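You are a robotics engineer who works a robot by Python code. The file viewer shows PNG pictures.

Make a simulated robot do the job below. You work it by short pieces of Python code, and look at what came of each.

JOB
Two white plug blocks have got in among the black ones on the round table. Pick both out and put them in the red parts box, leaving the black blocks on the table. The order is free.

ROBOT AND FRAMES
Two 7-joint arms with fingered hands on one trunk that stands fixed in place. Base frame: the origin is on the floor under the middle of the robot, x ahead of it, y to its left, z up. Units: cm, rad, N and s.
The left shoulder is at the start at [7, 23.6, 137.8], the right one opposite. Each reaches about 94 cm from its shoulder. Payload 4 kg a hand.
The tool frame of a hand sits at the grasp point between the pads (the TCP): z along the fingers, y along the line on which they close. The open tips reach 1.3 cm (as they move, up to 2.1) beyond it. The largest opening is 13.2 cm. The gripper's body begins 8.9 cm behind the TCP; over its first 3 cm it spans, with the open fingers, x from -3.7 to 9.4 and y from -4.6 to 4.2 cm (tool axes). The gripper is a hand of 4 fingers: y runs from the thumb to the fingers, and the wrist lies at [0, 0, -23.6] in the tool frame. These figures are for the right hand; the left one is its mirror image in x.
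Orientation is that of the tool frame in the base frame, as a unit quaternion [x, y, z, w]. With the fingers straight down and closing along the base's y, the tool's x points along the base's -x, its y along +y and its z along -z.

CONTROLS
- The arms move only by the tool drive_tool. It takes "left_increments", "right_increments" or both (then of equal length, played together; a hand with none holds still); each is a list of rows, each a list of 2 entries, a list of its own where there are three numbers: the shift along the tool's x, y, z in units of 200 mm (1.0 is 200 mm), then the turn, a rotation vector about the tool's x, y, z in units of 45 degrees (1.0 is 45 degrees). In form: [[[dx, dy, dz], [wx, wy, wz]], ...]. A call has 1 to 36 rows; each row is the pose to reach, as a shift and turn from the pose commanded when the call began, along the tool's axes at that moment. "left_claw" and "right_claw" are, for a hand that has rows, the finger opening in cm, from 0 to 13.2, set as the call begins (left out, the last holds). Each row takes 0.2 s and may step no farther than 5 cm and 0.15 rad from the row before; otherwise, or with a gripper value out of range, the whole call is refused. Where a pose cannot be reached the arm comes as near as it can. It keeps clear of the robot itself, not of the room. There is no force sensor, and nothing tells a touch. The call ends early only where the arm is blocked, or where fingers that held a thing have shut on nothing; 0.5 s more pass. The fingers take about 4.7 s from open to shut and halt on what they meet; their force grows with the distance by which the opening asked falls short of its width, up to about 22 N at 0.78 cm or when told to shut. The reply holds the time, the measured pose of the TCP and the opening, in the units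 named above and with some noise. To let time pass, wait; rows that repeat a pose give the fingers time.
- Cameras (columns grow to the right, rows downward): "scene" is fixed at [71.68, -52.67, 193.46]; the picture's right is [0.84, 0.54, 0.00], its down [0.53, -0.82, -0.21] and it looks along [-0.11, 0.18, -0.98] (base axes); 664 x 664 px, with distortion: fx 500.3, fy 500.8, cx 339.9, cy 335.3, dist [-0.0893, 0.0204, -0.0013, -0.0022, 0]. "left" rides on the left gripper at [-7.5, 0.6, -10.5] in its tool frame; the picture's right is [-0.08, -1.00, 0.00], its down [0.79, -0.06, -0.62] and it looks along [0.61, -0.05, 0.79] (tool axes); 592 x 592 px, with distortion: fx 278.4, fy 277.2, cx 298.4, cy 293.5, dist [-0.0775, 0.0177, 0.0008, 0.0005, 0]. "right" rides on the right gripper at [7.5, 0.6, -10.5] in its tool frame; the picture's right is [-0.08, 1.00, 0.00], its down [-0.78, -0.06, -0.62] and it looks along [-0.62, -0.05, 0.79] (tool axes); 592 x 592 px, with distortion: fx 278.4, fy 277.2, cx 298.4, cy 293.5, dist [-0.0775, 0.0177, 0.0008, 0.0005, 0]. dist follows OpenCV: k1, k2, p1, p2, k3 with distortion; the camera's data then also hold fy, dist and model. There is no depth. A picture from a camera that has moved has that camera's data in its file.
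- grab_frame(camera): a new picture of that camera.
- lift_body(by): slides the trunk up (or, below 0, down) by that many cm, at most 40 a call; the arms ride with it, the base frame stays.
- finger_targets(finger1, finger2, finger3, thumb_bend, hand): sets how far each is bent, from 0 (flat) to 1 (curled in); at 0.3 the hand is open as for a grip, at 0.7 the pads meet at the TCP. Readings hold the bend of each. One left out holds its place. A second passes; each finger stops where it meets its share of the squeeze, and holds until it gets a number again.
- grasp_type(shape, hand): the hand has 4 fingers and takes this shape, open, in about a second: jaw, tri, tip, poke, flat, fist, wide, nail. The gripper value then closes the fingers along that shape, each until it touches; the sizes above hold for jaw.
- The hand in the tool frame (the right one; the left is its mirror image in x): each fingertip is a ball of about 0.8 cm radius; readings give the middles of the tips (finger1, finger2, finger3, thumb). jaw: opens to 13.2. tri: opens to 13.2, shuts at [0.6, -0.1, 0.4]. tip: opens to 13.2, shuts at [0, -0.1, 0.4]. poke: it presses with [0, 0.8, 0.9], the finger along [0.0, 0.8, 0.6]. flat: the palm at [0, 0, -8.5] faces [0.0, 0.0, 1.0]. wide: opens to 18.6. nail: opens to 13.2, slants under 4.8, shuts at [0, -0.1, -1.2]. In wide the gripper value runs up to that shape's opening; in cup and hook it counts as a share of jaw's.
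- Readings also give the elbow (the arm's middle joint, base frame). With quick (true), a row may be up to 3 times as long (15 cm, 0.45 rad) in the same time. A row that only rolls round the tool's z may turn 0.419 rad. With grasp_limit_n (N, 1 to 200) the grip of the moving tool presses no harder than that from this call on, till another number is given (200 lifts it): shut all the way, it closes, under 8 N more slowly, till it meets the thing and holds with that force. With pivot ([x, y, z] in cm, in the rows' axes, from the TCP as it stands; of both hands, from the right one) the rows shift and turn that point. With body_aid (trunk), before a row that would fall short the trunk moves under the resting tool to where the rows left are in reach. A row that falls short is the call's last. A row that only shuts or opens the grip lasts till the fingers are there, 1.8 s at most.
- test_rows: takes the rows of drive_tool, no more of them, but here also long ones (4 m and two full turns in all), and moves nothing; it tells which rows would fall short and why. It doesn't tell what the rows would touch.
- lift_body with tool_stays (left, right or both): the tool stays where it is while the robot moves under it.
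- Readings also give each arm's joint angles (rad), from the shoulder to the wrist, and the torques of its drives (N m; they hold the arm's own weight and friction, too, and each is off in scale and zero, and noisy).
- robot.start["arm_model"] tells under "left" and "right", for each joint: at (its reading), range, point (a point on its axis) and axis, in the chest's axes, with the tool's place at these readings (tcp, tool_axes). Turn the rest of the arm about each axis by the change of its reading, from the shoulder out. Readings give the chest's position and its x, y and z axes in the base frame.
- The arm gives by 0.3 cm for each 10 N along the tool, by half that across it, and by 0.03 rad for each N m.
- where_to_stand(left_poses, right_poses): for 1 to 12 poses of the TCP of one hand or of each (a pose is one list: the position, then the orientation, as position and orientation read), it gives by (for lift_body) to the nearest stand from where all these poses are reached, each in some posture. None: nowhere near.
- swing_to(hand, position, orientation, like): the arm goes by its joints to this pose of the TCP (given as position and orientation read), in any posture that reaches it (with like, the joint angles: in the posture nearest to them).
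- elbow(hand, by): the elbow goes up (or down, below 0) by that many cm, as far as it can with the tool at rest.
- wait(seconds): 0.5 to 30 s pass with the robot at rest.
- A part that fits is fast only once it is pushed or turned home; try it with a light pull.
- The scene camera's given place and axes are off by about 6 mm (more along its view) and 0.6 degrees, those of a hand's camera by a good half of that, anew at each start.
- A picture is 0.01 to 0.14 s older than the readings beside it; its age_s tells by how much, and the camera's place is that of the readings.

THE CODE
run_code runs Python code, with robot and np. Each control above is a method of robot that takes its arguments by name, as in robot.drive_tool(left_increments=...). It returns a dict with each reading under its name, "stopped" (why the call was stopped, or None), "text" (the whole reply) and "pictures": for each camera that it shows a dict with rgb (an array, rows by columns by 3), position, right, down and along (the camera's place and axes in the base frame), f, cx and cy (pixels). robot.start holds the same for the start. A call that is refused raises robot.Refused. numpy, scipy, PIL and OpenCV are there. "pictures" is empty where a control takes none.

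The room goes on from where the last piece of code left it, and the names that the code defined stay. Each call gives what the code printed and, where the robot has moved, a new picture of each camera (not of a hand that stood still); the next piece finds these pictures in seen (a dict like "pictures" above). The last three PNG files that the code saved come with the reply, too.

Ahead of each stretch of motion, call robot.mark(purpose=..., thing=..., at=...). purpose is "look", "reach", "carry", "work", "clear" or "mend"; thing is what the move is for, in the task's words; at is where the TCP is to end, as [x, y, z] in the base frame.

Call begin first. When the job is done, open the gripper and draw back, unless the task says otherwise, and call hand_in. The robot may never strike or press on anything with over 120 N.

Request:
begin()

```text
The code runs in /workdir/runs/start0.
time_s: 0.0
left_position: [55.98, -1.46, 113.05]
left_orientation: [0.0, 1.0, 0.001, 0.0]
left_width: 13.17
left_shape: jaw
left_bend: [0.3, 0.3, 0.3, 0.3]
left_fingertips: [[-2.24, 7.37, 0.47], [-0.07, 7.45, 0.56], [2.35, 7.38, 0.51], [-0.03, -7.56, 0.48]]
left_joint angles: [1.836, 0.079, -1.77, 1.333, -1.461, 0.297, -1.895]
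left_joint torques: [25.35, 4.08, 8.78, -2.93, -0.08, 0.0, 0.28]
left_elbow: [40.98, 23.25, 146.4]
right_position: [34.25, -47.23, 112.85]
right_orientation: [-0.001, 1.0, 0.001, -0.001]
right_width: 13.2
right_shape: jaw
right_bend: [0.3, 0.3, 0.3, 0.3]
right_fingertips: [[2.3, 7.46, 0.53], [0.03, 7.42, 0.5], [-2.33, 7.44, 0.51], [0.02, -7.46, 0.41]]
right_joint angles: [0.079, 2.182, -0.326, 2.236, -1.011, 0.34, 0.637]
right_joint torques: [5.7, 18.05, 9.55, -4.38, 0.03, -0.07, 0.09]
right_elbow: [8.49, -52.5, 156.96]
trunk travel left (down, up): [-85.7, 8.3]
chest position: [0.42, -0.3, 137.73]
chest axes: [[1.0, 0.0, -0.0031], [0.0, 1.0, 0.0018], [0.0031, -0.0018, 1.0]]
at 0 s; pictures: scene, right, left
```

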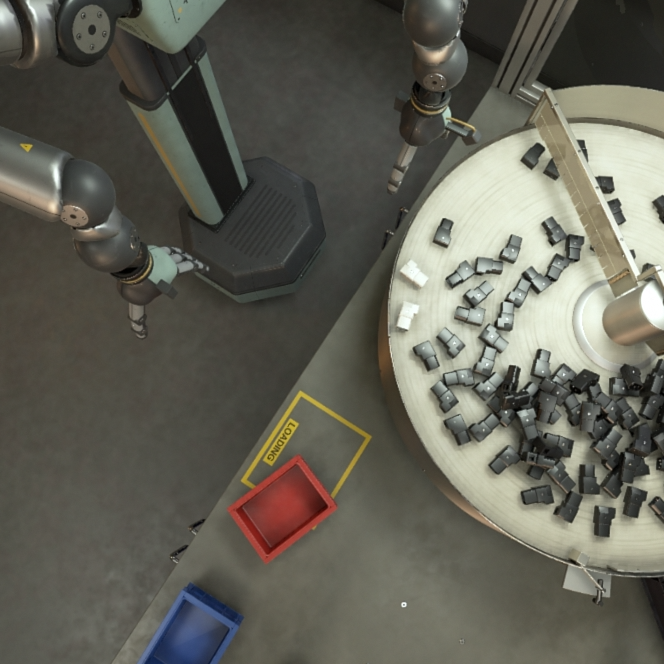

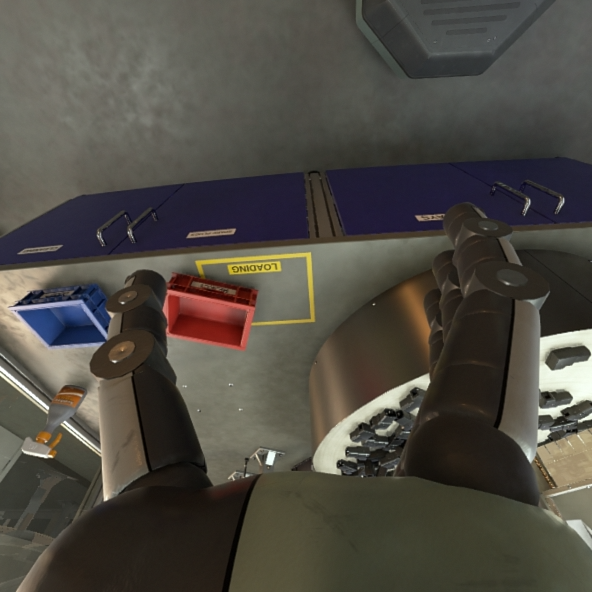

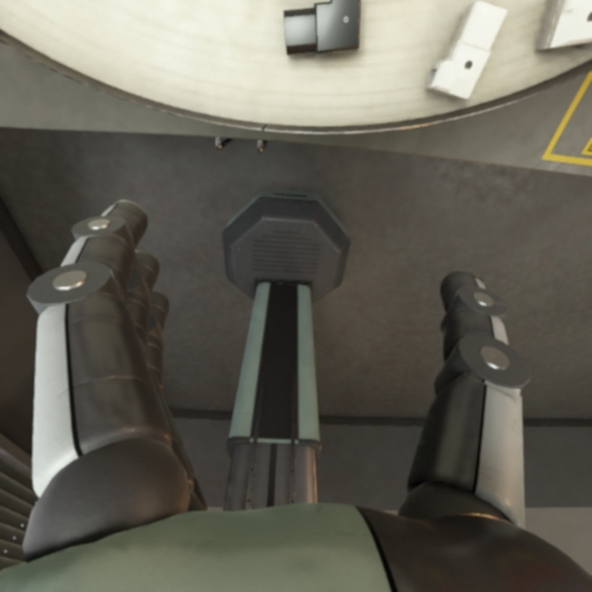

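```python
import cv2, json
from PIL import Image
S=robot.start
print(S.keys())
for k,p in S['pictures'].items():
    print(k,{a:(b if a!='rgb' else b.shape) for a,b in p.items()})
print(S['arm_model'])
def crop(p,box,name,sc=4):
    im=Image.fromarray(p['rgb'] if isinstance(p,dict) else p).crop(box); im=im.resize((im.width*sc,im.height*sc),Image.BICUBIC); im.save(name)
P=S['pictures']
crop(P['scene'],(370,210,520,380),'a.png',6)
crop(P['scene'],(200,380,400,580),'b.png',5)
crop(P['left'],(250,0,592,180),'c.png',3)
```

```text
dict_keys(['stopped', 'text', 'time_s', 'left_position', 'left_orientation', 'left_width', 'left_shape', 'left_bend', 'left_fingertips', 'left_joint angles', 'left_joint torques', 'left_elbow', 'right_position', 'right_orientation', 'right_width', 'right_shape', 'right_bend', 'right_fingertips', 'right_joint angles', 'right_joint torques', 'right_elbow', 'trunk travel left (down, up)', 'chest position', 'chest axes', 'pictures', 'arm_model'])
scene {'position': array([ 71.68, -52.67, 193.46]), 'right': array([0.8415, 0.5403, 0.    ]), 'down': array([ 0.528 , -0.8223, -0.2124]), 'along': array([-0.1148,  0.1788, -0.9772]), 'f': 500.3, 'cx': 339.9, 'cy': 335.3, 'fy': 500.8, 'dist': array([-0.0893,  0.0204, -0.0013, -0.0022,  0.    ]), 'model': 'radial', 'age_s': 0.067, 'rgb': (664, 664, 3)}
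right {'position': array([ 26.78, -46.53, 123.24]), 'right': array([0.0774, 0.997 , 0.0016]), 'down': array([ 0.7859, -0.062 ,  0.6153]), 'along': array([ 0.6136, -0.0464, -0.7883]), 'f': 278.4, 'cx': 298.4, 'cy': 293.5, 'fy': 277.2, 'dist': array([-0.0775,  0.0177,  0.0008,  0.0005,  0.    ]), 'model': 'radial', 'age_s': 0.034, 'rgb': (592, 592, 3)}
left {'position': array([ 63.62,  -0.98, 123.37]), 'right': array([ 0.0766, -0.9971, -0.0018]), 'down': array([-0.784 , -0.0613,  0.6178]), 'along': array([-0.6161, -0.046 , -0.7863]), 'f': 278.4, 'cx': 298.4, 'cy': 293.5, 'fy': 277.2, 'dist': array([-0.0775,  0.0177,  0.0008,  0.0005,  0.    ]), 'model': 'radial', 'age_s': 0.045, 'rgb': (592, 592, 3)}
{'left': {'at': [1.83626, 0.07802, -1.76889, 1.33378, -1.46067, 0.29723, -1.89543], 'range': [[-1.15192, 2.96706], [-0.40143, 2.56563], [-2.56563, 2.56563], [0.03491, 2.51327], [-1.46608, 1.46608], [-2.00713, 2.00713], [-3.00197, 3.00197]], 'point': [[6.58, 16.48, 0.02], [6.58, 23.8, 0.01], [16.59, 24.62, 2.76], [40.36, 23.45, 8.66], [52.95, -1.7, 6.76], [55.16, -0.99, -0.73], [55.19, -1.0, -6.23]], 'axis': [[0.0, -1.0, 0.0018], [-0.2653, 0.0017, 0.9642], [-0.9612, -0.0783, -0.2644], [0.2453, 0.1945, -0.9497], [-0.9048, -0.3057, -0.2964], [-0.3189, 0.9478, -0.0039], [-0.0048, 0.0025, 1.0]], 'slides': [False, False, False, False, False, False, False], 'tcp': [55.28, -1.05, -24.37], 'tool_axes': [[-1.0, 0.0, -0.0048], [0.0001, 1.0, -0.0025], [0.0048, -0.0025, -1.0]]}, 'right': {'at': [0.07819, 2.18236, -0.3255, 2.23577, -1.01002, 0.33999, 0.63705], 'range': [[-1.15192, 2.96706], [-0.40143, 2.56563], [-2.56563, 2.56563], [0.03491, 2.51327], [-1.46608, 1.46608], [-2.00713, 2.00713], [-3.00197, 3.00197]], 'point': [[6.58, -15.98, 0.08], [6.58, -23.3, 0.09], [6.09, -31.82, 6.07], [7.99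, -52.28, 19.44], [31.84, -44.58, 6.54], [33.43, -46.7, -0.85], [33.46, -46.72, -6.35]], 'axis': [[0.0, -1.0, 0.0018], [-0.9967, -0.0001, -0.0812], [-0.0466, -0.8177, 0.5738], [0.2557, 0.5455, 0.7982], [0.5591, -0.757, 0.3382], [0.8039, 0.5948, 0.0024], [0.0049, -0.0026, -1.0]], 'slides': [False, False, False, False, False, False, False], 'tcp': [33.55, -46.77, -24.48], 'tool_axes': [[-1.0, 0.0001, -0.0049], [0.0001, 1.0, -0.0026], [0.0049, -0.0026, -1.0]]}}
at 0 s; pictures: a.png, b.png, c.png
```

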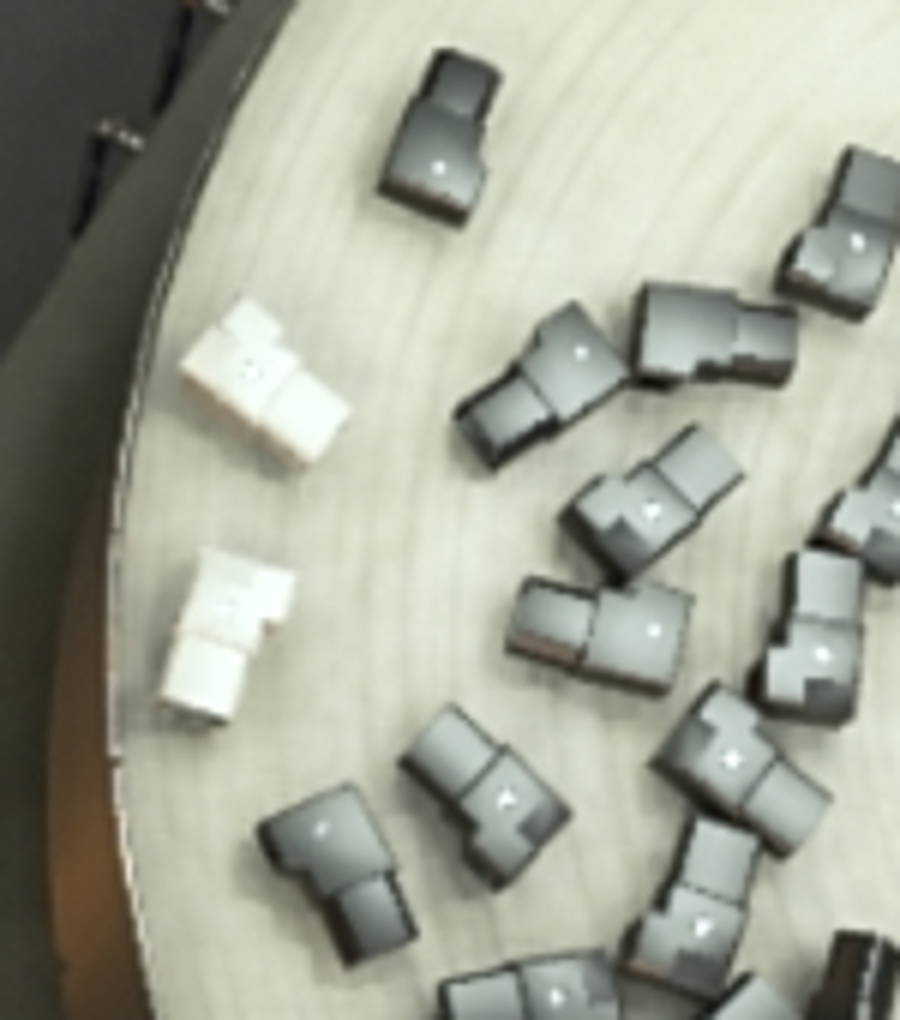

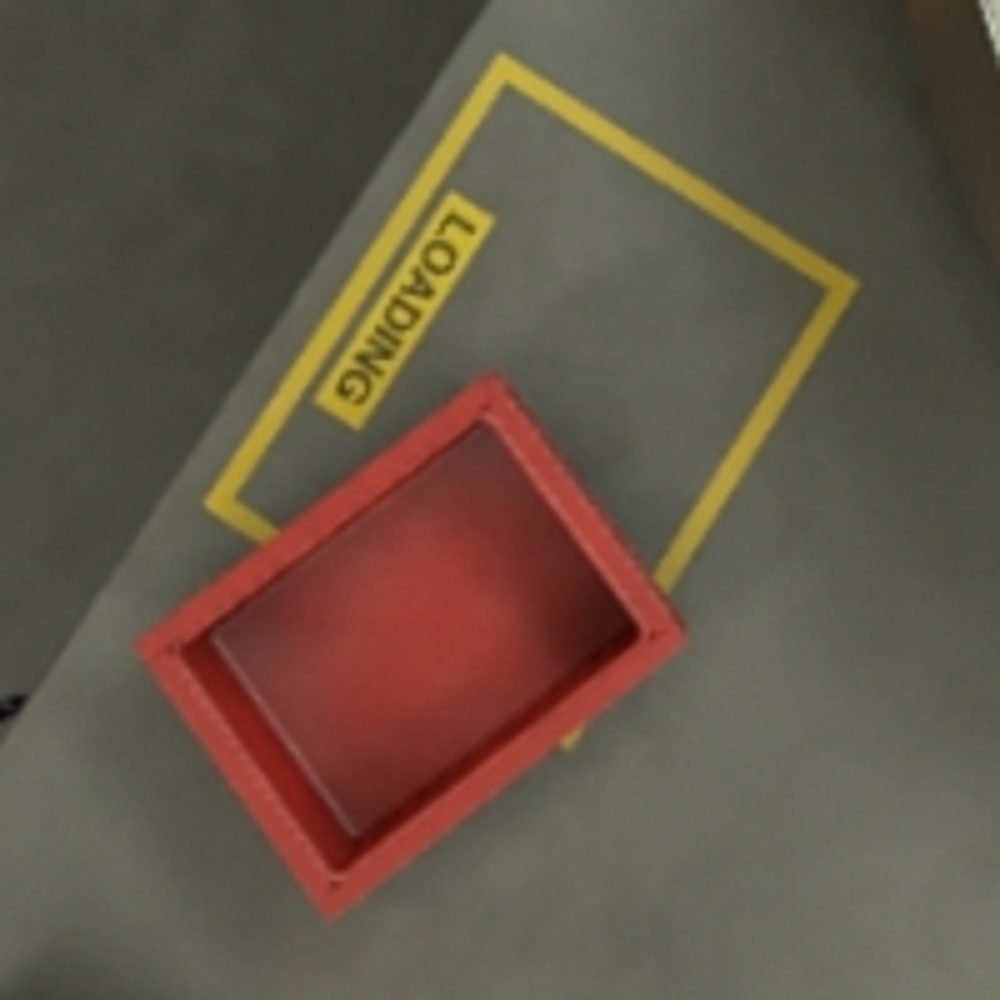

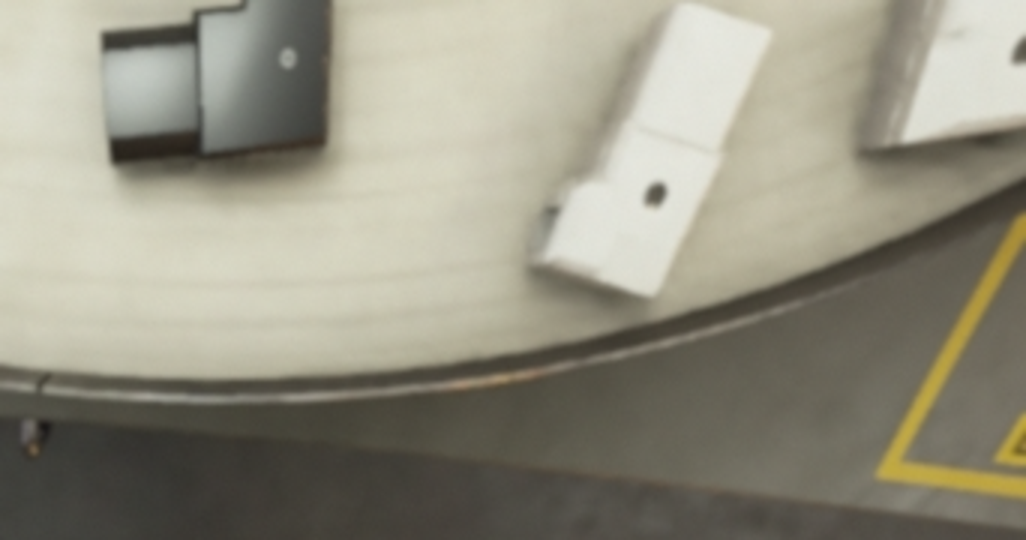

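```python
from scipy.spatial.transform import Rotation as R
def K(p): return np.array([[p['f'],0,p['cx']],[0,p['fy'],p['cy']],[0,0,1.]])
def ray(p,uv):
    n=cv2.undistortPointsIter(np.array([[uv]],float),K(p),np.array(p['dist'],float),None,None,(3,100,1e-10))[0,0]
    d=n[0]*np.array(p['right'])+n[1]*np.array(p['down'])+np.array(p['along'])
    return np.array(p['position'],float),d/np.linalg.norm(d)
def onz(p,uv,z):
    o,d=ray(p,uv); return o+d*(z-o[2])/d[2]
def tri(*obs):
    A=np.zeros((3,3));b=np.zeros(3);rs=[]
    for p,uv in obs:
        o,d=ray(p,uv);M=np.eye(3)-np.outer(d,d);A+=M;b+=M@o;rs.append((o,M))
    x=np.linalg.solve(A,b)
    return x.round(2),[round(float(np.linalg.norm(M@(x-o))),2) for o,M in rs]
def proj(p,X):
    X=np.atleast_2d(np.array(X,float))-np.array(p['position'])
    C=np.stack([X@np.array(p['right']),X@np.array(p['down']),X@np.array(p['along'])],1)
    return cv2.projectPoints(C,np.zeros(3),np.zeros(3),K(p),np.array(p['dist'],float))[0][:,0]
sc,l,r=P['scene'],P['left'],P['right']
a=lambda x,y:(370+x/6-.5,210+y/6-.5)
b=lambda x,y:(200+x/5-.5,380+y/5-.5)
c=lambda x,y:(250+x/3-.5,y/3-.5)
print('black dot',tri((sc,a(439,167)),(l,c(288,58))))
print('white dot',tri((sc,a(250,370)),(l,c(655,194))))
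print('white c',tri((sc,a(352,410)),(l,c(680,2))))
print('white c',tri((sc,a(308,464)),(l,c(772,28))))
print('white c',tri((sc,a(180,366)),(l,c(654,296))))
print('white2 c',tri((sc,a(203,547)),(l,c(902,143))))
print('yellow',tri((sc,b(501,52)),(l,c(878,476)),(r,(311,253))))
print('yellow',tri((sc,b(860,285)),(r,(315,322))))
print('yellow',tri((sc,b(204,506)),(r,(196,261))))
crop(r,(140,230,340,380),'a.png',5)
g=robot.grab_frame(camera='scene'); print(g.keys(), g.get('time_s'))
import time; time.sleep(2)
g=robot.grab_frame(camera='scene'); print(g.keys(), g.get('time_s'))
s2=g['pictures']['scene']
print(np.abs(s2['rgb'].astype(int)-sc['rgb']).mean())
crop(s2,(332,60,664,620),'b.png',2)
crop(r,(290,230,592,500),'c.png',3)
```

```text
black dot (array([67.61, -4.44, 94.36]), [0.7, 0.7])
white dot (array([ 65.82, -14.91,  94.62]), [0.63, 0.63])
white c (array([ 69.58, -14.05,  94.41]), [0.68, 0.68])
white c (array([ 69.32, -16.6 ,  94.43]), [0.71, 0.71])
white c (array([ 63.58, -16.04,  94.24]), [0.54, 0.54])
white2 c (array([ 67.67, -21.25,  94.5 ]), [0.57, 0.57])
yellow (array([ 56.84, -46.5 ,  70.26]), [0.77, 0.4, 0.49])
yellow (array([ 77.22, -46.59,  70.89]), [0.54, 0.54])
yellow (array([ 56.71, -72.33,  70.41]), [0.66, 0.66])
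dict_keys(['stopped', 'text', 'taken', 'pictures']) None
dict_keys(['stopped', 'text', 'taken', 'pictures']) None
0.8176599470169836
at 0 s; pictures: a.png, b.png, c.png
```

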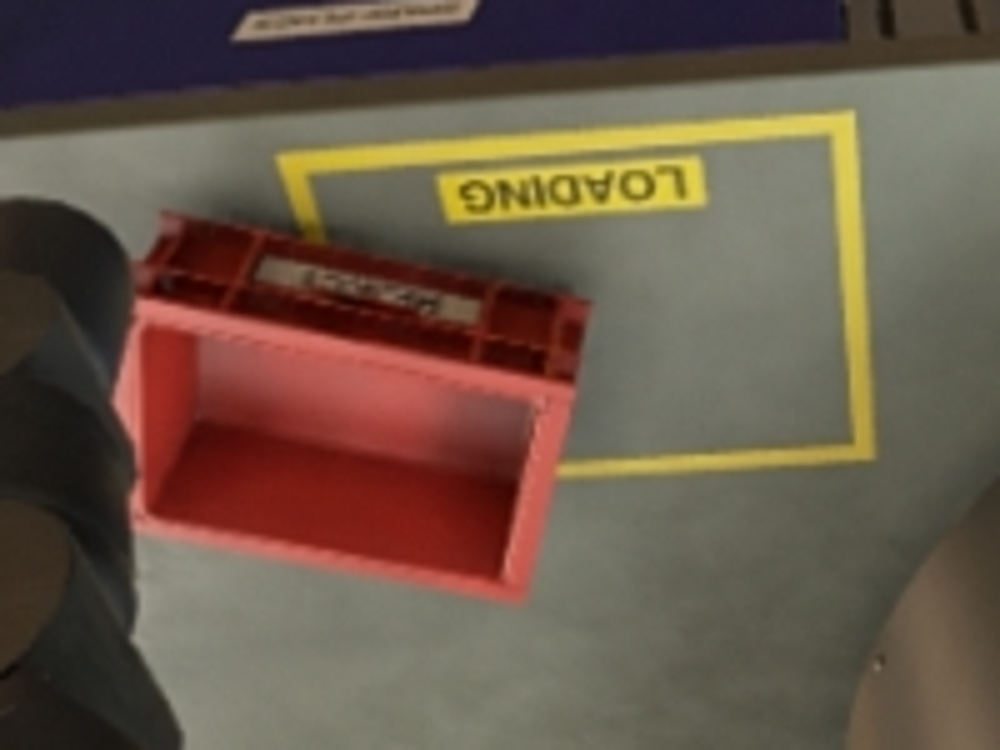

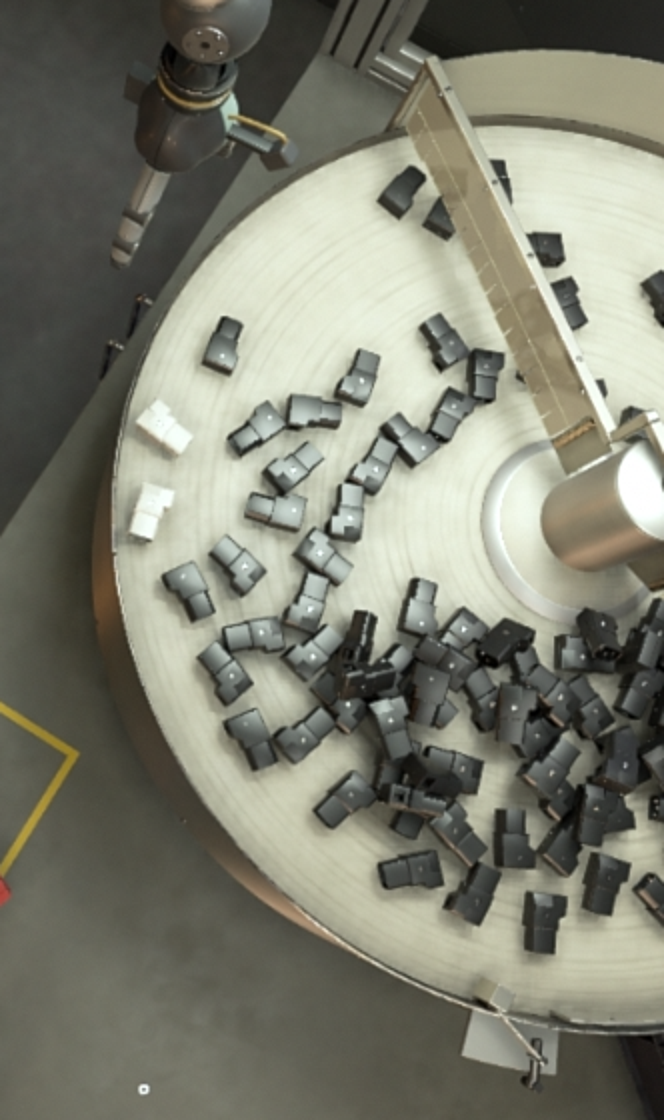

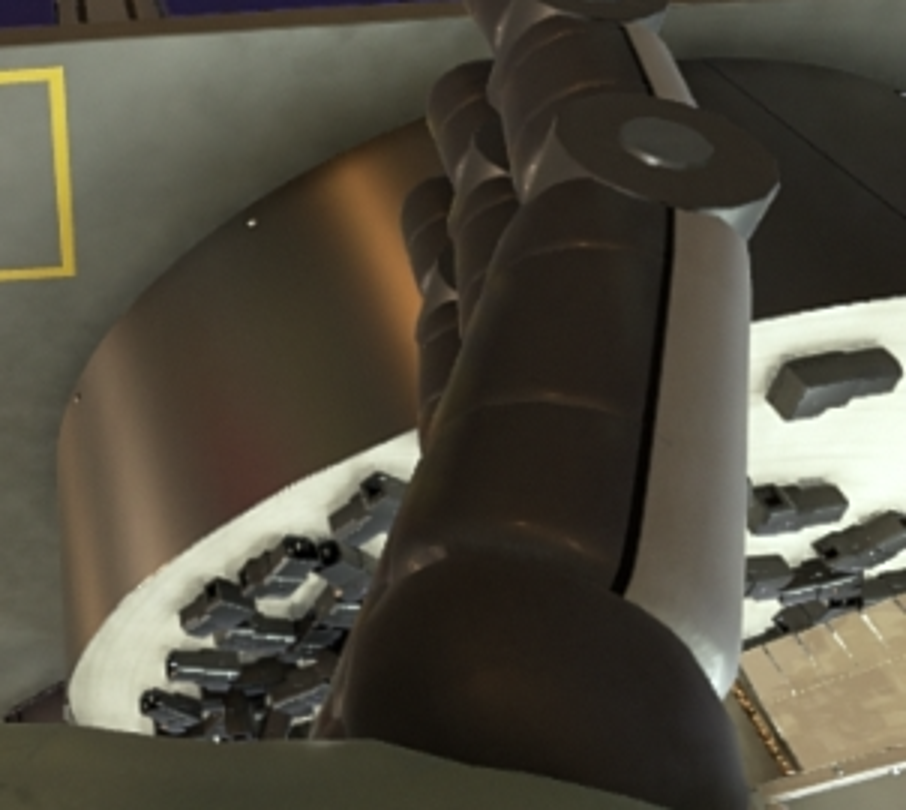

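```python
d=lambda x,y:(140+x/5-.5,230+y/5-.5)
print('box near +y top',tri((sc,b(492,368)),(r,d(578,384))))
print('box far +y top',tri((sc,b(690,630)),(r,d(528,604))))
print('box far -y top',tri((sc,b(330,921)),(r,d(122,525))))
print('inner',tri((sc,b(487,415)),(r,d(533,403))))
print('inner',tri((sc,b(642,633)),(r,d(503,582))))
print('inner',tri((sc,b(338,872)),(r,d(146,514))))
print('inner',tri((sc,b(181,651)),(r,d(143,320))))
e=lambda x,y:(290+x/3-.5,230+y/3-.5)
print('black',tri((r,e(815,385)),(l,c(288,58))))
print(g['text'])
crop(l,(0,0,300,180),'a.png',4)
crop(l,(400,0,592,140),'b.png',6)
crop(r,(520,300,592,420),'c.png',8)
```

```text
box near +y top (array([ 64.93, -59.19,  77.71]), [0.4, 0.4])
box far +y top (array([ 78.67, -64.03,  78.04]), [0.34, 0.34])
box far -y top (array([ 72.33, -83.07,  77.41]), [0.51, 0.51])
inner (array([ 65.87, -61.2 ,  77.72]), [0.26, 0.26])
inner (array([ 77.  , -65.12,  77.99]), [0.52, 0.52])
inner (array([ 71.4 , -81.2 ,  77.71]), [0.36, 0.36])
inner (array([ 60.21, -77.25,  77.33]), [0.39, 0.39])
black (array([67.79, -3.84, 94.27]), [0.62, 0.62])
taken
at 0 s; pictures: a.png, b.png, c.png
```

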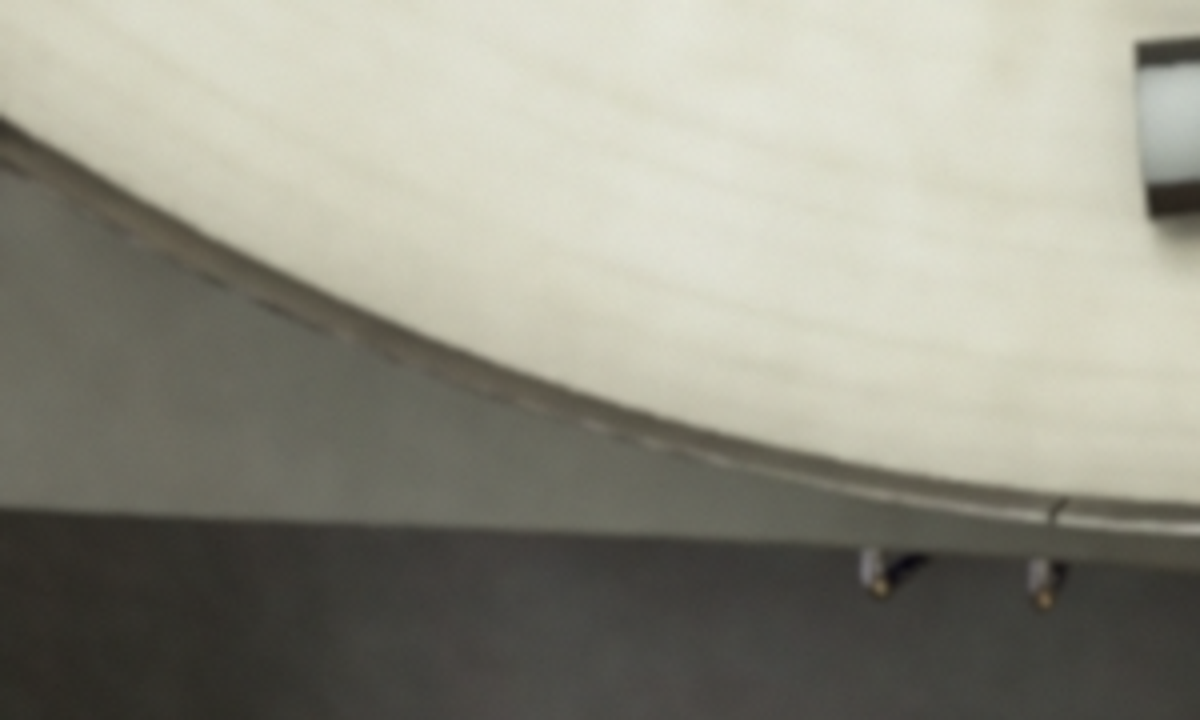

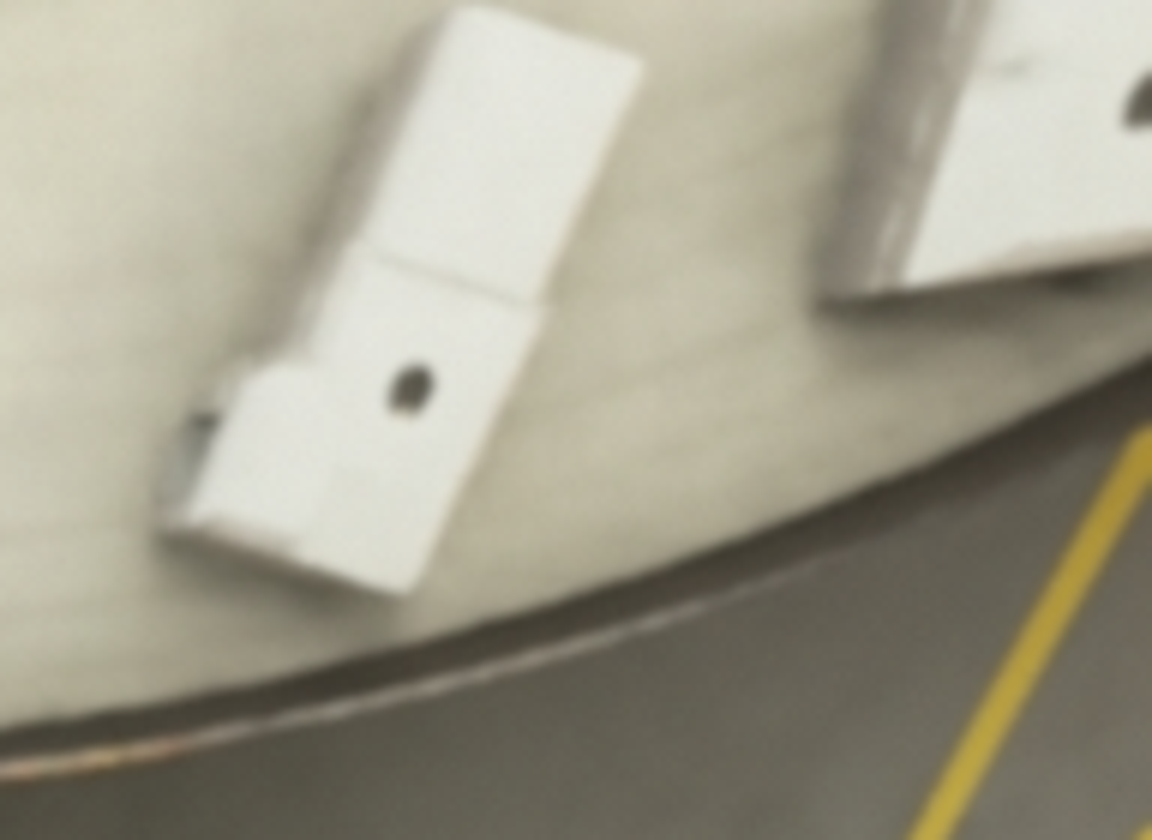

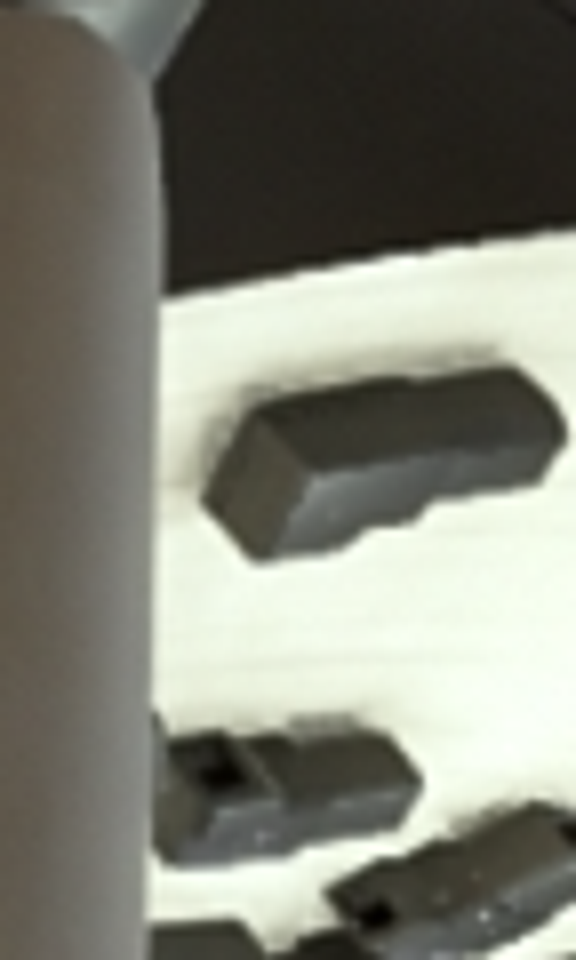

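```python
from scipy.optimize import least_squares
l4=lambda x,y:(x/4-.5,y/4-.5); l6=lambda x,y:(400+x/6-.5,y/6-.5); r8=lambda x,y:(520+x/8-.5,300+y/8-.5); s2_=lambda x,y:(332+x/2-.5,60+y/2-.5)
cams={'s':sc,'l':l,'r':r}
pts={
'bdot':[('s',a(439,167)),('l',c(288,58)),('r',r8(330,512))],
'wdot':[('s',a(250,370)),('l',l6(412,388))],
'w1a':[('s',a(352,410)),('l',l6(457,3))],
'w1b':[('s',a(308,464)),('l',l6(644,58))],
'w1c':[('s',a(180,366)),('l',l6(406,596))],
'w2a':[('s',a(203,547)),('l',l6(902,286))],
'y1':[('s',b(501,52)),('l',c(878,476)),('r',d(855,110))],
'y2':[('s',b(860,285)),('r',d(876,459))],
'y3':[('s',b(204,506)),('r',d(275,155))],
'b1':[('s',b(492,368)),('r',d(578,384))],
'b2':[('s',b(690,630)),('r',d(528,604))],
'bi1':[('s',b(487,415)),('r',d(533,403))],
'bi2':[('s',b(642,633)),('r',d(503,582))],
'bi3':[('s',b(338,872)),('r',d(146,514))],
'bi4':[('s',b(181,651)),('r',d(143,320))]}
rim=[('s',a(150,320)),('s',a(112,520)),('s',a(115,760)),('s',a(155,1000)),('s',s2_(340,944)),('s',s2_(600,1031)),('s',s2_(300,177)),
('l',l4(0,160)),('l',l4(260,307)),('l',l4(600,428)),('l',l4(880,497)),('l',l4(1055,518)),('l',l6(0,775)),('l',l6(400,697)),('l',l6(700,610)),
('r',r8(165,298)),('r',r8(570,230)),('r',e(415,430)),('r',e(290,485)),('r',e(140,580)),('r',e(70,690))]
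low=[('l',l4(0,115)),('l',l4(400,322)),('l',l4(800,458)),('l',l4(1060,497)),('l',l6(0,727)),('l',l6(400,640)),('l',l6(800,512)),('l',l6(1150,355)),('s',s2_(560,129)),('s',s2_(640,142))]
rim+=[('s',s2_(560,119)),('s',s2_(640,131))]
def adj(p,v):
    q=dict(p);M=R.from_rotvec(v[3:]).as_matrix()
    q['position']=np.array(p['position'])+v[:3]
    for k in('right','down','along'):q[k]=M@np.array(p[k])
    return q
names=list(pts)
x0=np.concatenate([np.zeros(18),[105,-1,94,44,92]]+[tri(*[(cams[k],uv) for k,uv in pts[n]])[0] for n in names])
def res(x):
    C={k:adj(cams[k],x[6*i:6*i+6]) for i,k in enumerate('slr')}
    out=[]
    for i,s in enumerate((1,.6,.6)):
        out+=list(x[6*i:6*i+3]/(.45*s))+list(x[6*i+3:6*i+6]/(.007*s))
    for i,n in enumerate(names):
        for k,uv in pts[n]: out+=list((proj(C[k],x[23+3*i:26+3*i])[0]-uv)/.6)
    for k,uv in rim: out.append((np.linalg.norm(onz(C[k],uv,x[20])[:2]-x[18:20])-x[21])/.2)
    for k,uv in low: out.append((np.linalg.norm(onz(C[k],uv,x[22])[:2]-x[18:20])-x[21]+.3)/.2)
    return np.array(out)
o=least_squares(res,x0);x=o.x
np.set_printoptions(suppress=True,precision=3,linewidth=150)
print(o.cost,x[:18].reshape(3,6),x[18:23]);
for i,n in enumerate(names):print(n,x[23+3*i:26+3*i])
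print(o.fun.round(1))
C={k:adj(cams[k],x[6*i:6*i+6]) for i,k in enumerate('slr')}
```

```text
24.168477130993942 [[ 0.58   0.44   0.354  0.003  0.    -0.002]
 [-0.318 -0.186 -0.229 -0.002  0.002 -0.001]
 [ 0.109  0.027  0.101  0.001 -0.002 -0.002]] [109.603   0.447  94.855  49.908  93.553]
bdot [67.693 -4.296 95.474]
wdot [ 65.944 -14.473  95.618]
w1a [ 69.643 -13.629  95.189]
w1b [ 69.388 -16.153  95.216]
w1c [ 63.672 -15.55   95.256]
w2a [ 67.696 -20.713  95.201]
y1 [ 56.832 -46.16   70.539]
y2 [ 77.78  -46.224  70.551]
y3 [ 56.936 -72.058  70.512]
b1 [ 65.331 -58.824  77.725]
b2 [ 79.097 -63.689  78.109]
bi1 [ 66.255 -60.835  77.767]
bi2 [ 77.415 -64.801  78.048]
bi3 [ 71.688 -80.823  77.857]
bi4 [ 60.486 -76.837  77.49 ]
[ 1.3  1.   0.8  0.4  0.1 -0.3 -1.2 -0.7 -0.8 -0.4  0.4 -0.3  0.4  0.1  0.4  0.2 -0.6 -0.5  0.2  0.4 -0.1  0.1  0.1  0.1  0.7  0.3  0.   0.2  0.6
  0.2  0.   0.2  1.   0.3  0.1  0.3 -0.3 -0.1  0.  -0.1 -0.3 -0.1 -0.  -0.1  0.2 -0.4  0.1 -0.1 -0.3 -0.2  0.3 -0.4 -0.6 -0.   0.6 -0.3 -0.6 -0.1
 -0.1  0.1  0.1  0.  -0.4  0.4  0.6  0.  -1.   0.9  1.2  0.1  0.5 -0.4 -0.7 -0.1 -0.3  0.2  0.4  0.1 -0.1  0.1  0.1  0.   0.4  0.8 -0.1 -0.4  0.2
 -0.3 -3.2 -0.1  0.9  0.1  0.4  0.1  0.8  0.6  0.7  0.2  0.2 -1.2  0.3  1.5 -1.5 -1.2  1.9 -0.4 -0.6  0.4  0.2 -0.1 -0.5 -0.2 -0.  -1.5  1.7]
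at 0 s; pictures: none, as the robot has not moved
```

```python
for n,uv in dict(w2a=a(203,547),w2lug=a(297,572),w2n1=a(160,705),w2n2=a(228,722),w1lug=a(245,297),blk=a(352,783),blk2=a(257,828),blk3=a(400,760),blk4=a(505,645),blk5=a(455,415)).items():
    X=onz(C['s'],uv,95.3);print(n,X,'to rim',round(x[21]-np.linalg.norm(X[:2]-x[18:20]),2))
AM=S['arm_model']
def fk(side,q):
    m=AM[side];T=np.eye(4);ps=[]
    for i in range(7):
        ax=np.array(m['axis'][i]);p=np.array(m['point'][i]);ps.append((T@np.r_[p,1])[:3])
        M=R.from_rotvec(ax/np.linalg.norm(ax)*(q[i]-m['at'][i])).as_matrix();A=np.eye(4);A[:3,:3]=M;A[:3,3]=p-M@p;T=T@A
    return (T@np.r_[m['tcp'],1])[:3],T[:3,:3]@np.array(m['tool_axes']).T,ps
for q4 in (0.035,.2,.4,.6,.8,1.0,1.2):
    q=list(AM['right']['at']);q[3]=q4;_,_,ps=fk('right',q);print(q4,np.linalg.norm(ps[5]-ps[1]))
def ori(ydeg,tilt=0,tdir=0):
    # tool y heading ydeg, fingers down, then tips leaned by tilt toward heading tdir
    R0=R.from_euler('z',ydeg-90,degrees=True)*R.from_quat([0,1,0,0])
    t=np.radians(tdir);ax=np.array([np.sin(t),-np.cos(t),0])
    return R.from_rotvec(ax*np.radians(tilt))*R0
pose=lambda p,o:[float(v) for v in list(p)+list(o.as_quat())]
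print(ori(-20,30,-30).as_matrix())
for tilt in (10,15,20,25,30,35,40):
    w=robot.where_to_stand(right_poses=[pose([66.5,-14.6,95.4],ori(84)),pose([66.5,-14.6,104],ori(84)),pose([69.8,-23.3,95.4],ori(17)),pose([69.8,-23.3,103],ori(17)),pose([69.5,-69,74],ori(-20,tilt,-35))])
    print(tilt,w['text'])
```

```text
w2a [ 67.734 -20.729  95.3  ] to rim 2.99
w2lug [ 70.907 -19.747  95.3  ] to rim 6.26
w2n1 [ 69.362 -26.275  95.3  ] to rim 1.6
w2n2 [ 71.609 -25.538  95.3  ] to rim 3.88
w1lug [ 64.314 -12.138  95.3  ] to rim 2.9
blk [ 76.227 -25.084  95.3  ] to rim 7.89
blk2 [ 74.306 -28.137  95.3  ] to rim 4.49
blk3 [ 77.201 -23.522  95.3  ] to rim 9.6
blk4 [ 78.228 -18.111  95.3  ] to rim 13.46
blk5 [ 72.681 -11.895  95.3  ] to rim 10.98
0.035 67.34874156218822
0.2 67.54099022813394
0.4 67.1650215094801
0.6 66.12560008462371
0.8 64.43347991988729
1.0 62.10622036140161
1.2 59.168092934414574
[[ 0.362  0.825  0.433]
 [ 0.928 -0.276 -0.25 ]
 [-0.087  0.492 -0.866]]
10 by: None
15 by: None
20 by: None
25 by: None
30 by: None
35 by: None
40 by: -20.0
at 0 s; pictures: scene
```

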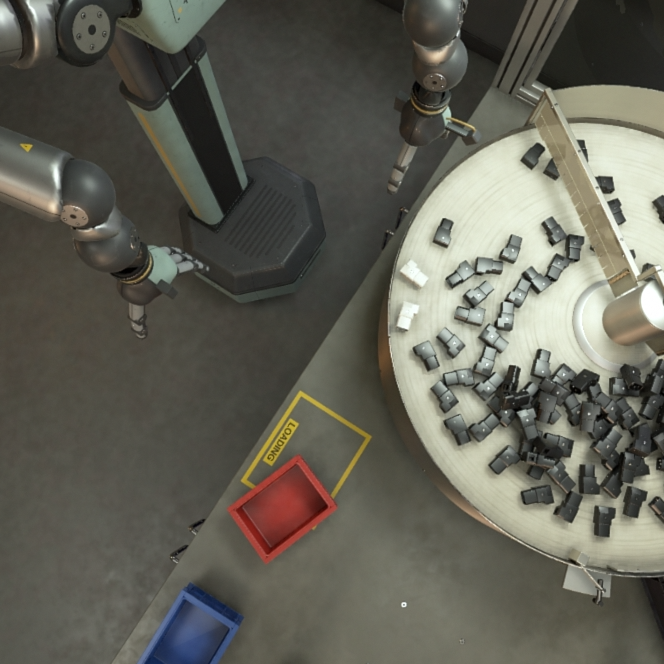

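```python
tc=dict(r);tc.update(position=np.array([7.5,.6,-10.5]))
Rt=R.from_quat(S['right_orientation']).as_matrix()
for k in('right','down','along'):tc[k]=Rt.T@r[k]
def onx(p,uv,xx):
    o,dd=ray(p,uv);return o+dd*(xx-o[0])/dd[0]
for uv,xx in(((121,349),1.1),((127,296),1.0),((511,277),3.4),((488,224),3.3)):print(onx(tc,uv,xx))
print(proj(tc,S['right_fingertips']))
for tilt in (25,28,30,35,40):
  for h in (-20,70,-110):
    w=robot.where_to_stand(right_poses=[pose([69.5,-69,74],ori(h,tilt,-35))])
    print(tilt,h,w['text'])
print(robot.test_rows(right_increments=[[list(Rt.T@(np.array([69.5,-69,74])-S['right_position'])/20),list((R.from_matrix(Rt).inv()*ori(70,32,-35)).as_rotvec()/(np.pi/4))]])['text'])
```

```text
[ 1.1   -5.752 -4.679]
[ 1.    -7.153 -1.618]
[ 3.4    5.478 -5.119]
[ 3.3    6.656 -1.961]
[[467.791 220.31 ]
 [454.033 265.259]
 [442.751 302.873]
 [149.389 286.372]]
25 -20 by: -40.0
25 70 by: -40.0
25 -110 by: -40.0
28 -20 by: -40.0
28 70 by: -40.0
28 -110 by: -40.0
30 -20 by: -40.0
30 70 by: -40.0
30 -110 by: -40.0
35 -20 by: -40.0
35 70 by: -40.0
35 -110 by: -40.0
40 -20 by: -40.0
40 70 by: -40.0
40 -110 by: -40.0
right hand would fall short: row 1 (row 1: joint 1 at its end (1 is at the shoulder); short by 25.2 cm and 0.297 rad; the last pose is in reach with the trunk moved by -15.0 cm; with body_aid the robot looks for a place from which the rows are in reach)
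right fingertips at the last pose, as now bent (base frame): [[70.5, -61.8, 71.6], [72.4, -62.4, 72.8], [74.3, -63.0, 73.9], [66.7, -76.0, 74.9]]
at 0 s; pictures: scene
```

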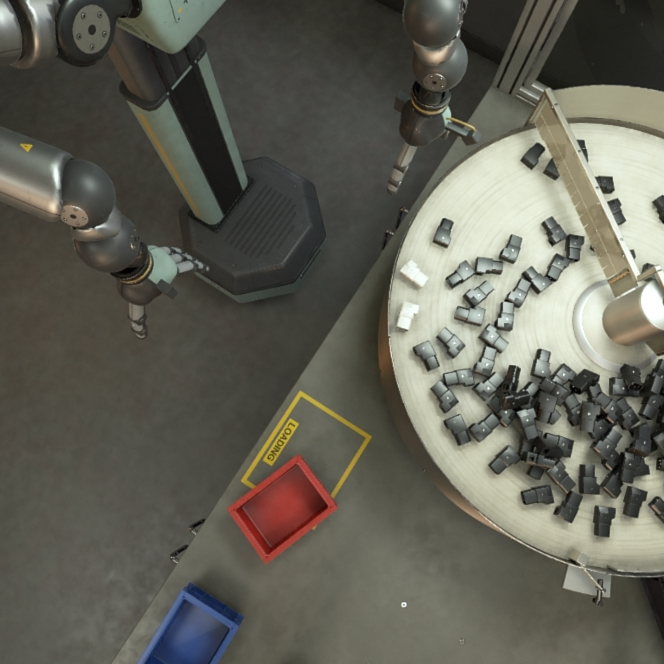

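```python
CH=np.array(S['chest position']);CA=np.array(S['chest axes']).T
def fkb(side,q,dz):
    p,M,ps=fk(side,q);o=CH+[0,0,dz]
    return o+CA@p,CA@M,[o+CA@v for v in ps]
RNG=np.array(AM['right']['range'])
def ik(side,p,o,dz,q0,wm=0.02):
    Mo=o.as_matrix();mid=RNG.mean(1);half=(RNG[:,1]-RNG[:,0])/2
    def f(q):
        pp,M,_=fkb(side,q,dz)
        return np.r_[(pp-p),30*R.from_matrix(M@Mo.T).as_rotvec(),wm*np.exp(-3*(half-abs(q-mid)))*5]
    s=least_squares(f,np.clip(q0,RNG[:,0]+1e-3,RNG[:,1]-1e-3),bounds=(RNG[:,0],RNG[:,1]),max_nfev=60)
    return s.x,np.linalg.norm(s.fun[:6])
seeds=[[1.6,.3,1.8,1.0,-1.,0,0],[1.6,.3,-1.8,1.0,1.,0,0],[1.0,0,0,1.0,0,1.5,0],[1.0,0,0,1.0,0,-1.5,0],[1.8,.3,2.3,1.0,-1.,1,0],[1.8,.3,2.3,1.0,-1.,-1,0]]
T={'w1':([66.5,-14.6,95.4],ori(84)),'w2':([69.5,-22.7,95.4],ori(17)),'box':([70,-68,74],ori(70,25,-35))}
import time;t0=time.time()
for dz in(-20,-32):
  for n,(p,o) in T.items():
    got=[]
    for s0 in seeds:
        q,er=ik('right',np.array(p),o,dz,s0)
        if er<.3 and not any(np.abs(q-g_).max()<.3 for g_ in got):got.append(q);print(dz,n,q,round(er,2),fkb('right',q,dz)[2][3].round(0))
    if not got:print(dz,n,'none',er)
print(time.time()-t0)
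```

```text
-20 w1 [ 2.019  0.14  -2.303  1.067 -1.194  0.701  1.001] 0.0 [ 39. -26. 131.]
-20 w1 [ 2.069 -0.401  2.474  1.08   1.162  0.719  2.628] 0.0 [ 37. -12. 131.]
-20 w2 [ 1.956  0.172 -2.38   0.84  -1.262  0.767  1.905] 0.0 [ 40. -27. 129.]
-20 box [ 1.002  0.537  0.316  0.315 -0.003 -0.968 -1.834] 0.0 [ 33. -42. 104.]
-32 w1 [ 2.206  0.002 -2.497  0.912 -1.28   1.04   0.857] 0.0 [ 36. -22. 124.]
-32 w2 none 2.602305716068988
-32 box [1.648 0.492 2.26  0.484 0.819 0.427 2.199] 0.0 [ 37. -42. 106.]
-32 box [ 1.61   0.715 -2.214  0.387 -0.896  0.387  0.29 ] 0.0 [ 35. -44. 105.]
-32 box [ 0.948  0.598  0.276  0.707 -0.405 -1.314 -1.431] 0.0 [ 32. -44.  92.]
1.8137924671173096
at 0 s; pictures: none, as the robot has not moved
```

```python
marg=lambda q:np.minimum(q-RNG[:,0],RNG[:,1]-q)
fam={'up':[1.9,.2,-2.3,.9,-1.1,.7,1.],'down':[.9,.1,0.,.8,0,-1.6,-1.5]}
for dz in(0,-8,-15,-20,-25,-28,-32):
  for fn,s0 in fam.items():
    out=[]
    for n in('w1','w2'):
        q,er=ik('right',np.array(T[n][0]),T[n][1],dz,s0);out.append((n,round(er,2),round(marg(q).min(),2),int(marg(q).argmin())+1))
    for tilt in range(12,50,2):
        q,er=ik('right',np.array([70,-68,74.]),ori(70,tilt,-35),dz,s0)
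        if er<.05 and marg(q).min()>.15:break
    print(dz,fn,out,'tilt',tilt,q)
```

```text
0 up [('w1', np.float64(0.0), np.float64(0.35), 5), ('w2', np.float64(0.0), np.float64(0.34), 5)] tilt 48 [ 0.838  0.545 -2.036  0.178 -0.029 -0.051  0.598]
0 down [('w1', np.float64(0.0), np.float64(0.18), 6), ('w2', np.float64(0.0), np.float64(0.25), 6)] tilt 48 [ 0.69   0.458  0.119  0.178 -0.019 -0.13  -1.49 ]
-8 up [('w1', np.float64(0.0), np.float64(0.33), 5), ('w2', np.float64(0.0), np.float64(0.29), 5)] tilt 48 [ 0.962  0.557 -2.387  0.177 -0.059  0.04   0.889]
-8 down [('w1', np.float64(0.0), np.float64(0.0), 6), ('w2', np.float64(0.0), np.float64(0.06), 6)] tilt 48 [ 0.786  0.469  0.374  0.177 -0.011 -0.225 -1.787]
-15 up [('w1', np.float64(0.0), np.float64(0.3), 5), ('w2', np.float64(0.0), np.float64(0.24), 5)] tilt 34 [ 1.206  0.648 -2.215  0.292 -0.406  0.271  0.569]
-15 down [('w1', np.float64(3.84), np.float64(0.0), 6), ('w2', np.float64(1.95), np.float64(0.0), 6)] tilt 32 [ 0.884  0.501  0.371  0.337 -0.006 -0.759 -1.829]
-20 up [('w1', np.float64(0.0), np.float64(0.26), 3), ('w2', np.float64(0.0), np.float64(0.19), 3)] tilt 28 [ 1.335  0.642 -2.349  0.281 -0.53   0.45   0.58 ]
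-20 down [('w1', np.float64(6.25), np.float64(0.0), 6), ('w2', np.float64(4.13), np.float64(0.0), 6)] tilt 26 [ 0.946  0.522  0.34   0.406 -0.01  -0.991 -1.825]
-25 up [('w1', np.float64(0.0), np.float64(0.21), 3), ('w2', np.float64(0.0), np.float64(0.09), 3)] tilt 26 [ 1.458  0.681 -2.269  0.338 -0.71   0.427  0.424]
-25 down [('w1', np.float64(3.9), np.float64(0.0), 6), ('w2', np.float64(1.64), np.float64(0.0), 4)] tilt 22 [ 1.02   0.543  0.304  0.438 -0.011 -1.16  -1.825]
-28 up [('w1', np.float64(0.0), np.float64(0.16), 3), ('w2', np.float64(0.01), np.float64(0.0), 3)] tilt 24 [ 1.515  0.654 -2.393  0.303 -0.737  0.55   0.461]
-28 down [('w1', np.float64(4.42), np.float64(0.0), 6), ('w2', np.float64(2.15), np.float64(0.0), 4)] tilt 20 [ 1.079  0.558  0.274  0.43  -0.009 -1.239 -1.827]
-32 up [('w1', np.float64(0.0), np.float64(0.07), 3), ('w2', np.float64(0.87), np.float64(0.0), 3)] tilt 24 [ 1.605  0.678 -2.33   0.34  -0.86   0.498  0.353]
-32 down [('w1', np.float64(4.89), np.float64(0.0), 4), ('w2', np.float64(2.6), np.float64(0.0), 4)] tilt 18 [ 1.16   0.575  0.232  0.412 -0.007 -1.327 -1.83 ]
at 0 s; pictures: none, as the robot has not moved
```

```python
from scipy.spatial.transform import Slerp
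def row(p0,o0,p,o):
    return [[float(v) for v in o0.inv().apply(np.array(p)-p0)/20],[float(v) for v in (o0.inv()*o).as_rotvec()/(np.pi/4)]]
pr,orr=np.array(S['right_position']),R.from_quat(S['right_orientation'])
pl,ol=np.array(S['left_position']),R.from_quat(S['left_orientation'])
print(robot.test_rows(right_increments=[row(pr,orr,[63,-16,127],ori(84))])['text'])
for tgt in([42,14,115],[40,18,115]):
    print(robot.test_rows(left_increments=[row(pl,ol,tgt,ol)])['text'])
for tp,ti in(([63,-16,127],0),([61,-16,128],0),([63,-16,128],10)):
    qh,er=ik('right',np.array(tp),ori(84,ti,0),0,fam['up']);print(qh,er,marg(qh).min())
qs=np.array(S['right_joint angles'])
for t in np.linspace(0,1,9):
    p,M,ps=fkb('right',qs+(qh-qs)*t,0);print(p.round(0),M[:,2].round(2),ps[3].round(0))
```

```text
right hand would fall short: row 1 (row 1: joint 2, 5 at its end (1 is at the shoulder); short by 10.8 cm and 0.017 rad; another posture of the arm reaches the last pose; with body_aid the robot looks for a place from which the rows are in reach)
right fingertips at the last pose, as now bent (base frame): [[61.4, -8.3, 126.6], [63.7, -8.5, 126.6], [66.0, -8.8, 126.6], [62.1, -23.3, 126.7]]
every row is in reach
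left fingertips at the last pose, as now bent (base frame): [[44.2, 21.5, 114.5], [41.9, 21.5, 114.5], [39.6, 21.5, 114.5], [41.9, 6.5, 114.6]]
every row is in reach
left fingertips at the last pose, as now bent (base frame): [[42.2, 25.5, 114.5], [39.9, 25.5, 114.5], [37.6, 25.5, 114.5], [39.9, 10.5, 114.6]]
[ 2.29   0.162 -2.38   1.2   -1.241  0.889  0.994] 0.0007252711233743406 0.18536854502004108
[ 2.346  0.204 -2.361  1.308 -1.228  0.875  1.051] 0.0005586541016789209 0.20475489679987247
[ 2.352  0.307 -2.262  1.441 -1.168  0.631  1.164] 0.00023483161583521557 0.2981038602063988
[ 34. -47. 113.] [ 0. -0. -1.] [  8. -53. 157.]
[ 36. -45. 110.] [ 0.09  0.24 -0.97] [  5. -57. 149.]
[ 40. -40. 108.] [ 0.14  0.46 -0.88] [  7. -58. 141.]
[ 44. -32. 107.] [ 0.11  0.61 -0.78] [ 13. -58. 135.]
[ 48. -24. 108.] [ 0.02  0.68 -0.73] [ 20. -56. 134.]
[ 52. -17. 111.] [-0.08  0.64 -0.76] [ 28. -51. 136.]
[ 55. -14. 114.] [-0.1   0.5  -0.86] [ 33. -46. 143.]
[ 59. -13. 119.] [-0.02  0.28 -0.96] [ 35. -39. 151.]
[ 63. -16. 128.] [ 0.17  0.   -0.98] [ 32. -32. 160.]
at 0 s; pictures: scene
```

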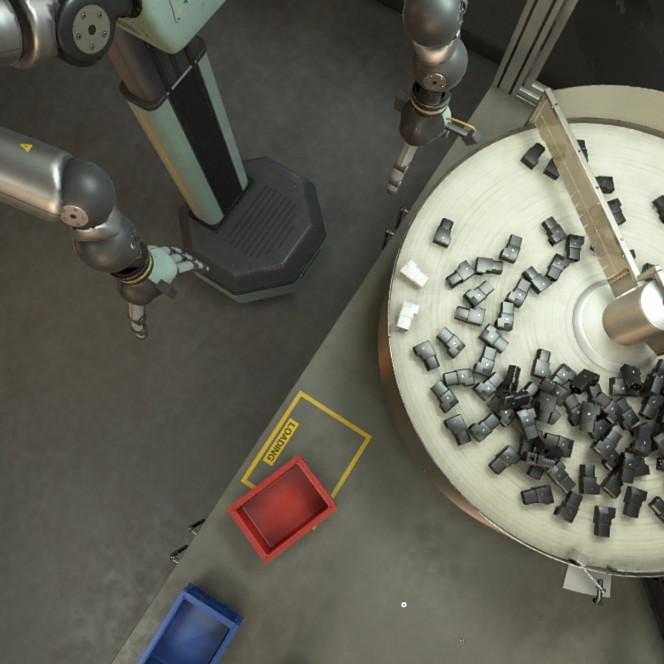

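```python
print('post',onz(C['s'],(505,88),70.5))
cmd={'left':(pl,ol),'right':(pr,orr)}
def path(side,wps,step=3.5,astep=.11,minrows=2):
    p0,o0=cmd[side];ps=np.array([p0]+[np.array(w[0],float) for w in wps]);os_=[o0]+[w[1] for w in wps]
    seg=[max(np.linalg.norm(ps[i+1]-ps[i])/(wps[i][2] if len(wps[i])>2 else step),(os_[i].inv()*os_[i+1]).magnitude()/astep,1e-3) for i in range(len(wps))]
    s=np.r_[0,np.cumsum(seg)];n=max(minrows,int(np.ceil(s[-1]))+1)
    w=np.ones(n);w[0]=w[-1]=.5
    u=np.minimum(np.cumsum(w)/w.sum()*s[-1],s[-1])
    sl=Slerp(s,R.concatenate(os_))
    return [(np.array([np.interp(t,s,ps[:,k]) for k in range(3)]),sl(t)) for t in u]
def rows(side,pth): return [row(*cmd[side],p,o) for p,o in pth]
def show(m,side='right'):
    print('stopped',m['stopped'],'t',m['time_s'],'chest',m['chest position'])
    for k in('position','orientation','width','bend','fingertips','joint angles','joint torques'):print(' ',k,m[side+'_'+k])
def go(side,wps,claw=None,lim=None,pth=None,**kw):
    pth=pth or path(side,wps,**kw);A={side+'_increments':rows(side,pth)}
    if claw is not None:A[side+'_claw']=claw
    if lim:A['grasp_limit_n']=lim
    m=robot.drive_tool(**A);cmd[side]=pth[-1];show(m,side)
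    if m['stopped']:print(m['text'])
    return m
robot.mark(purpose='clear',thing='left hand, away from the round table',at=[42,14,114])
m=go('left',[([42,14,114],ol)])
qh,er=ik('right',np.array([62,-16,128]),ori(84),0,fam['up'])
robot.mark(purpose='reach',thing='first white plug block',at=[66.5,-14.6,95.5])
m=robot.swing_to(hand='right',position=[62,-16,128],orientation=[float(v) for v in ori(84).as_quat()],like=[float(v) for v in qh]);show(m)
cmd['right']=(np.array([62,-16,128.]),ori(84))
```

```text
post [58.737 59.41  70.5  ]
stopped None t 1.8 chest [0.21, -0.08, 137.64]
  position [42.02, 14.03, 114.1]
  orientation [0.0, 1.0, 0.001, 0.001]
  width 13.17
  bend [0.3, 0.3, 0.3, 0.3]
  fingertips [[-2.24, 7.37, 0.47], [-0.07, 7.45, 0.56], [2.35, 7.38, 0.51], [-0.03, -7.56, 0.48]]
  joint angles [2.145, 0.592, -1.99, 2.213, -1.222, 0.325, -1.562]
  joint torques [18.69, 1.62, 7.66, -3.41, -0.15, 0.08, 0.21]
stopped None t 7.7 chest [0.59, 0.09, 137.69]
  position [61.91, -16.07, 128.04]
  orientation [0.053, 0.999, -0.002, -0.002]
  width 13.2
  bend [0.3, 0.3, 0.3, 0.3]
  fingertips [[2.3, 7.46, 0.53], [0.03, 7.42, 0.5], [-2.33, 7.44, 0.51], [0.02, -7.46, 0.41]]
  joint angles [2.323, 0.194, -2.34, 1.257, -1.279, 0.871, 1.002]
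  joint torques [20.18, 1.61, 7.35, -7.77, 0.05, -0.1, 0.1]
at 8 s; pictures: scene, right, left
```

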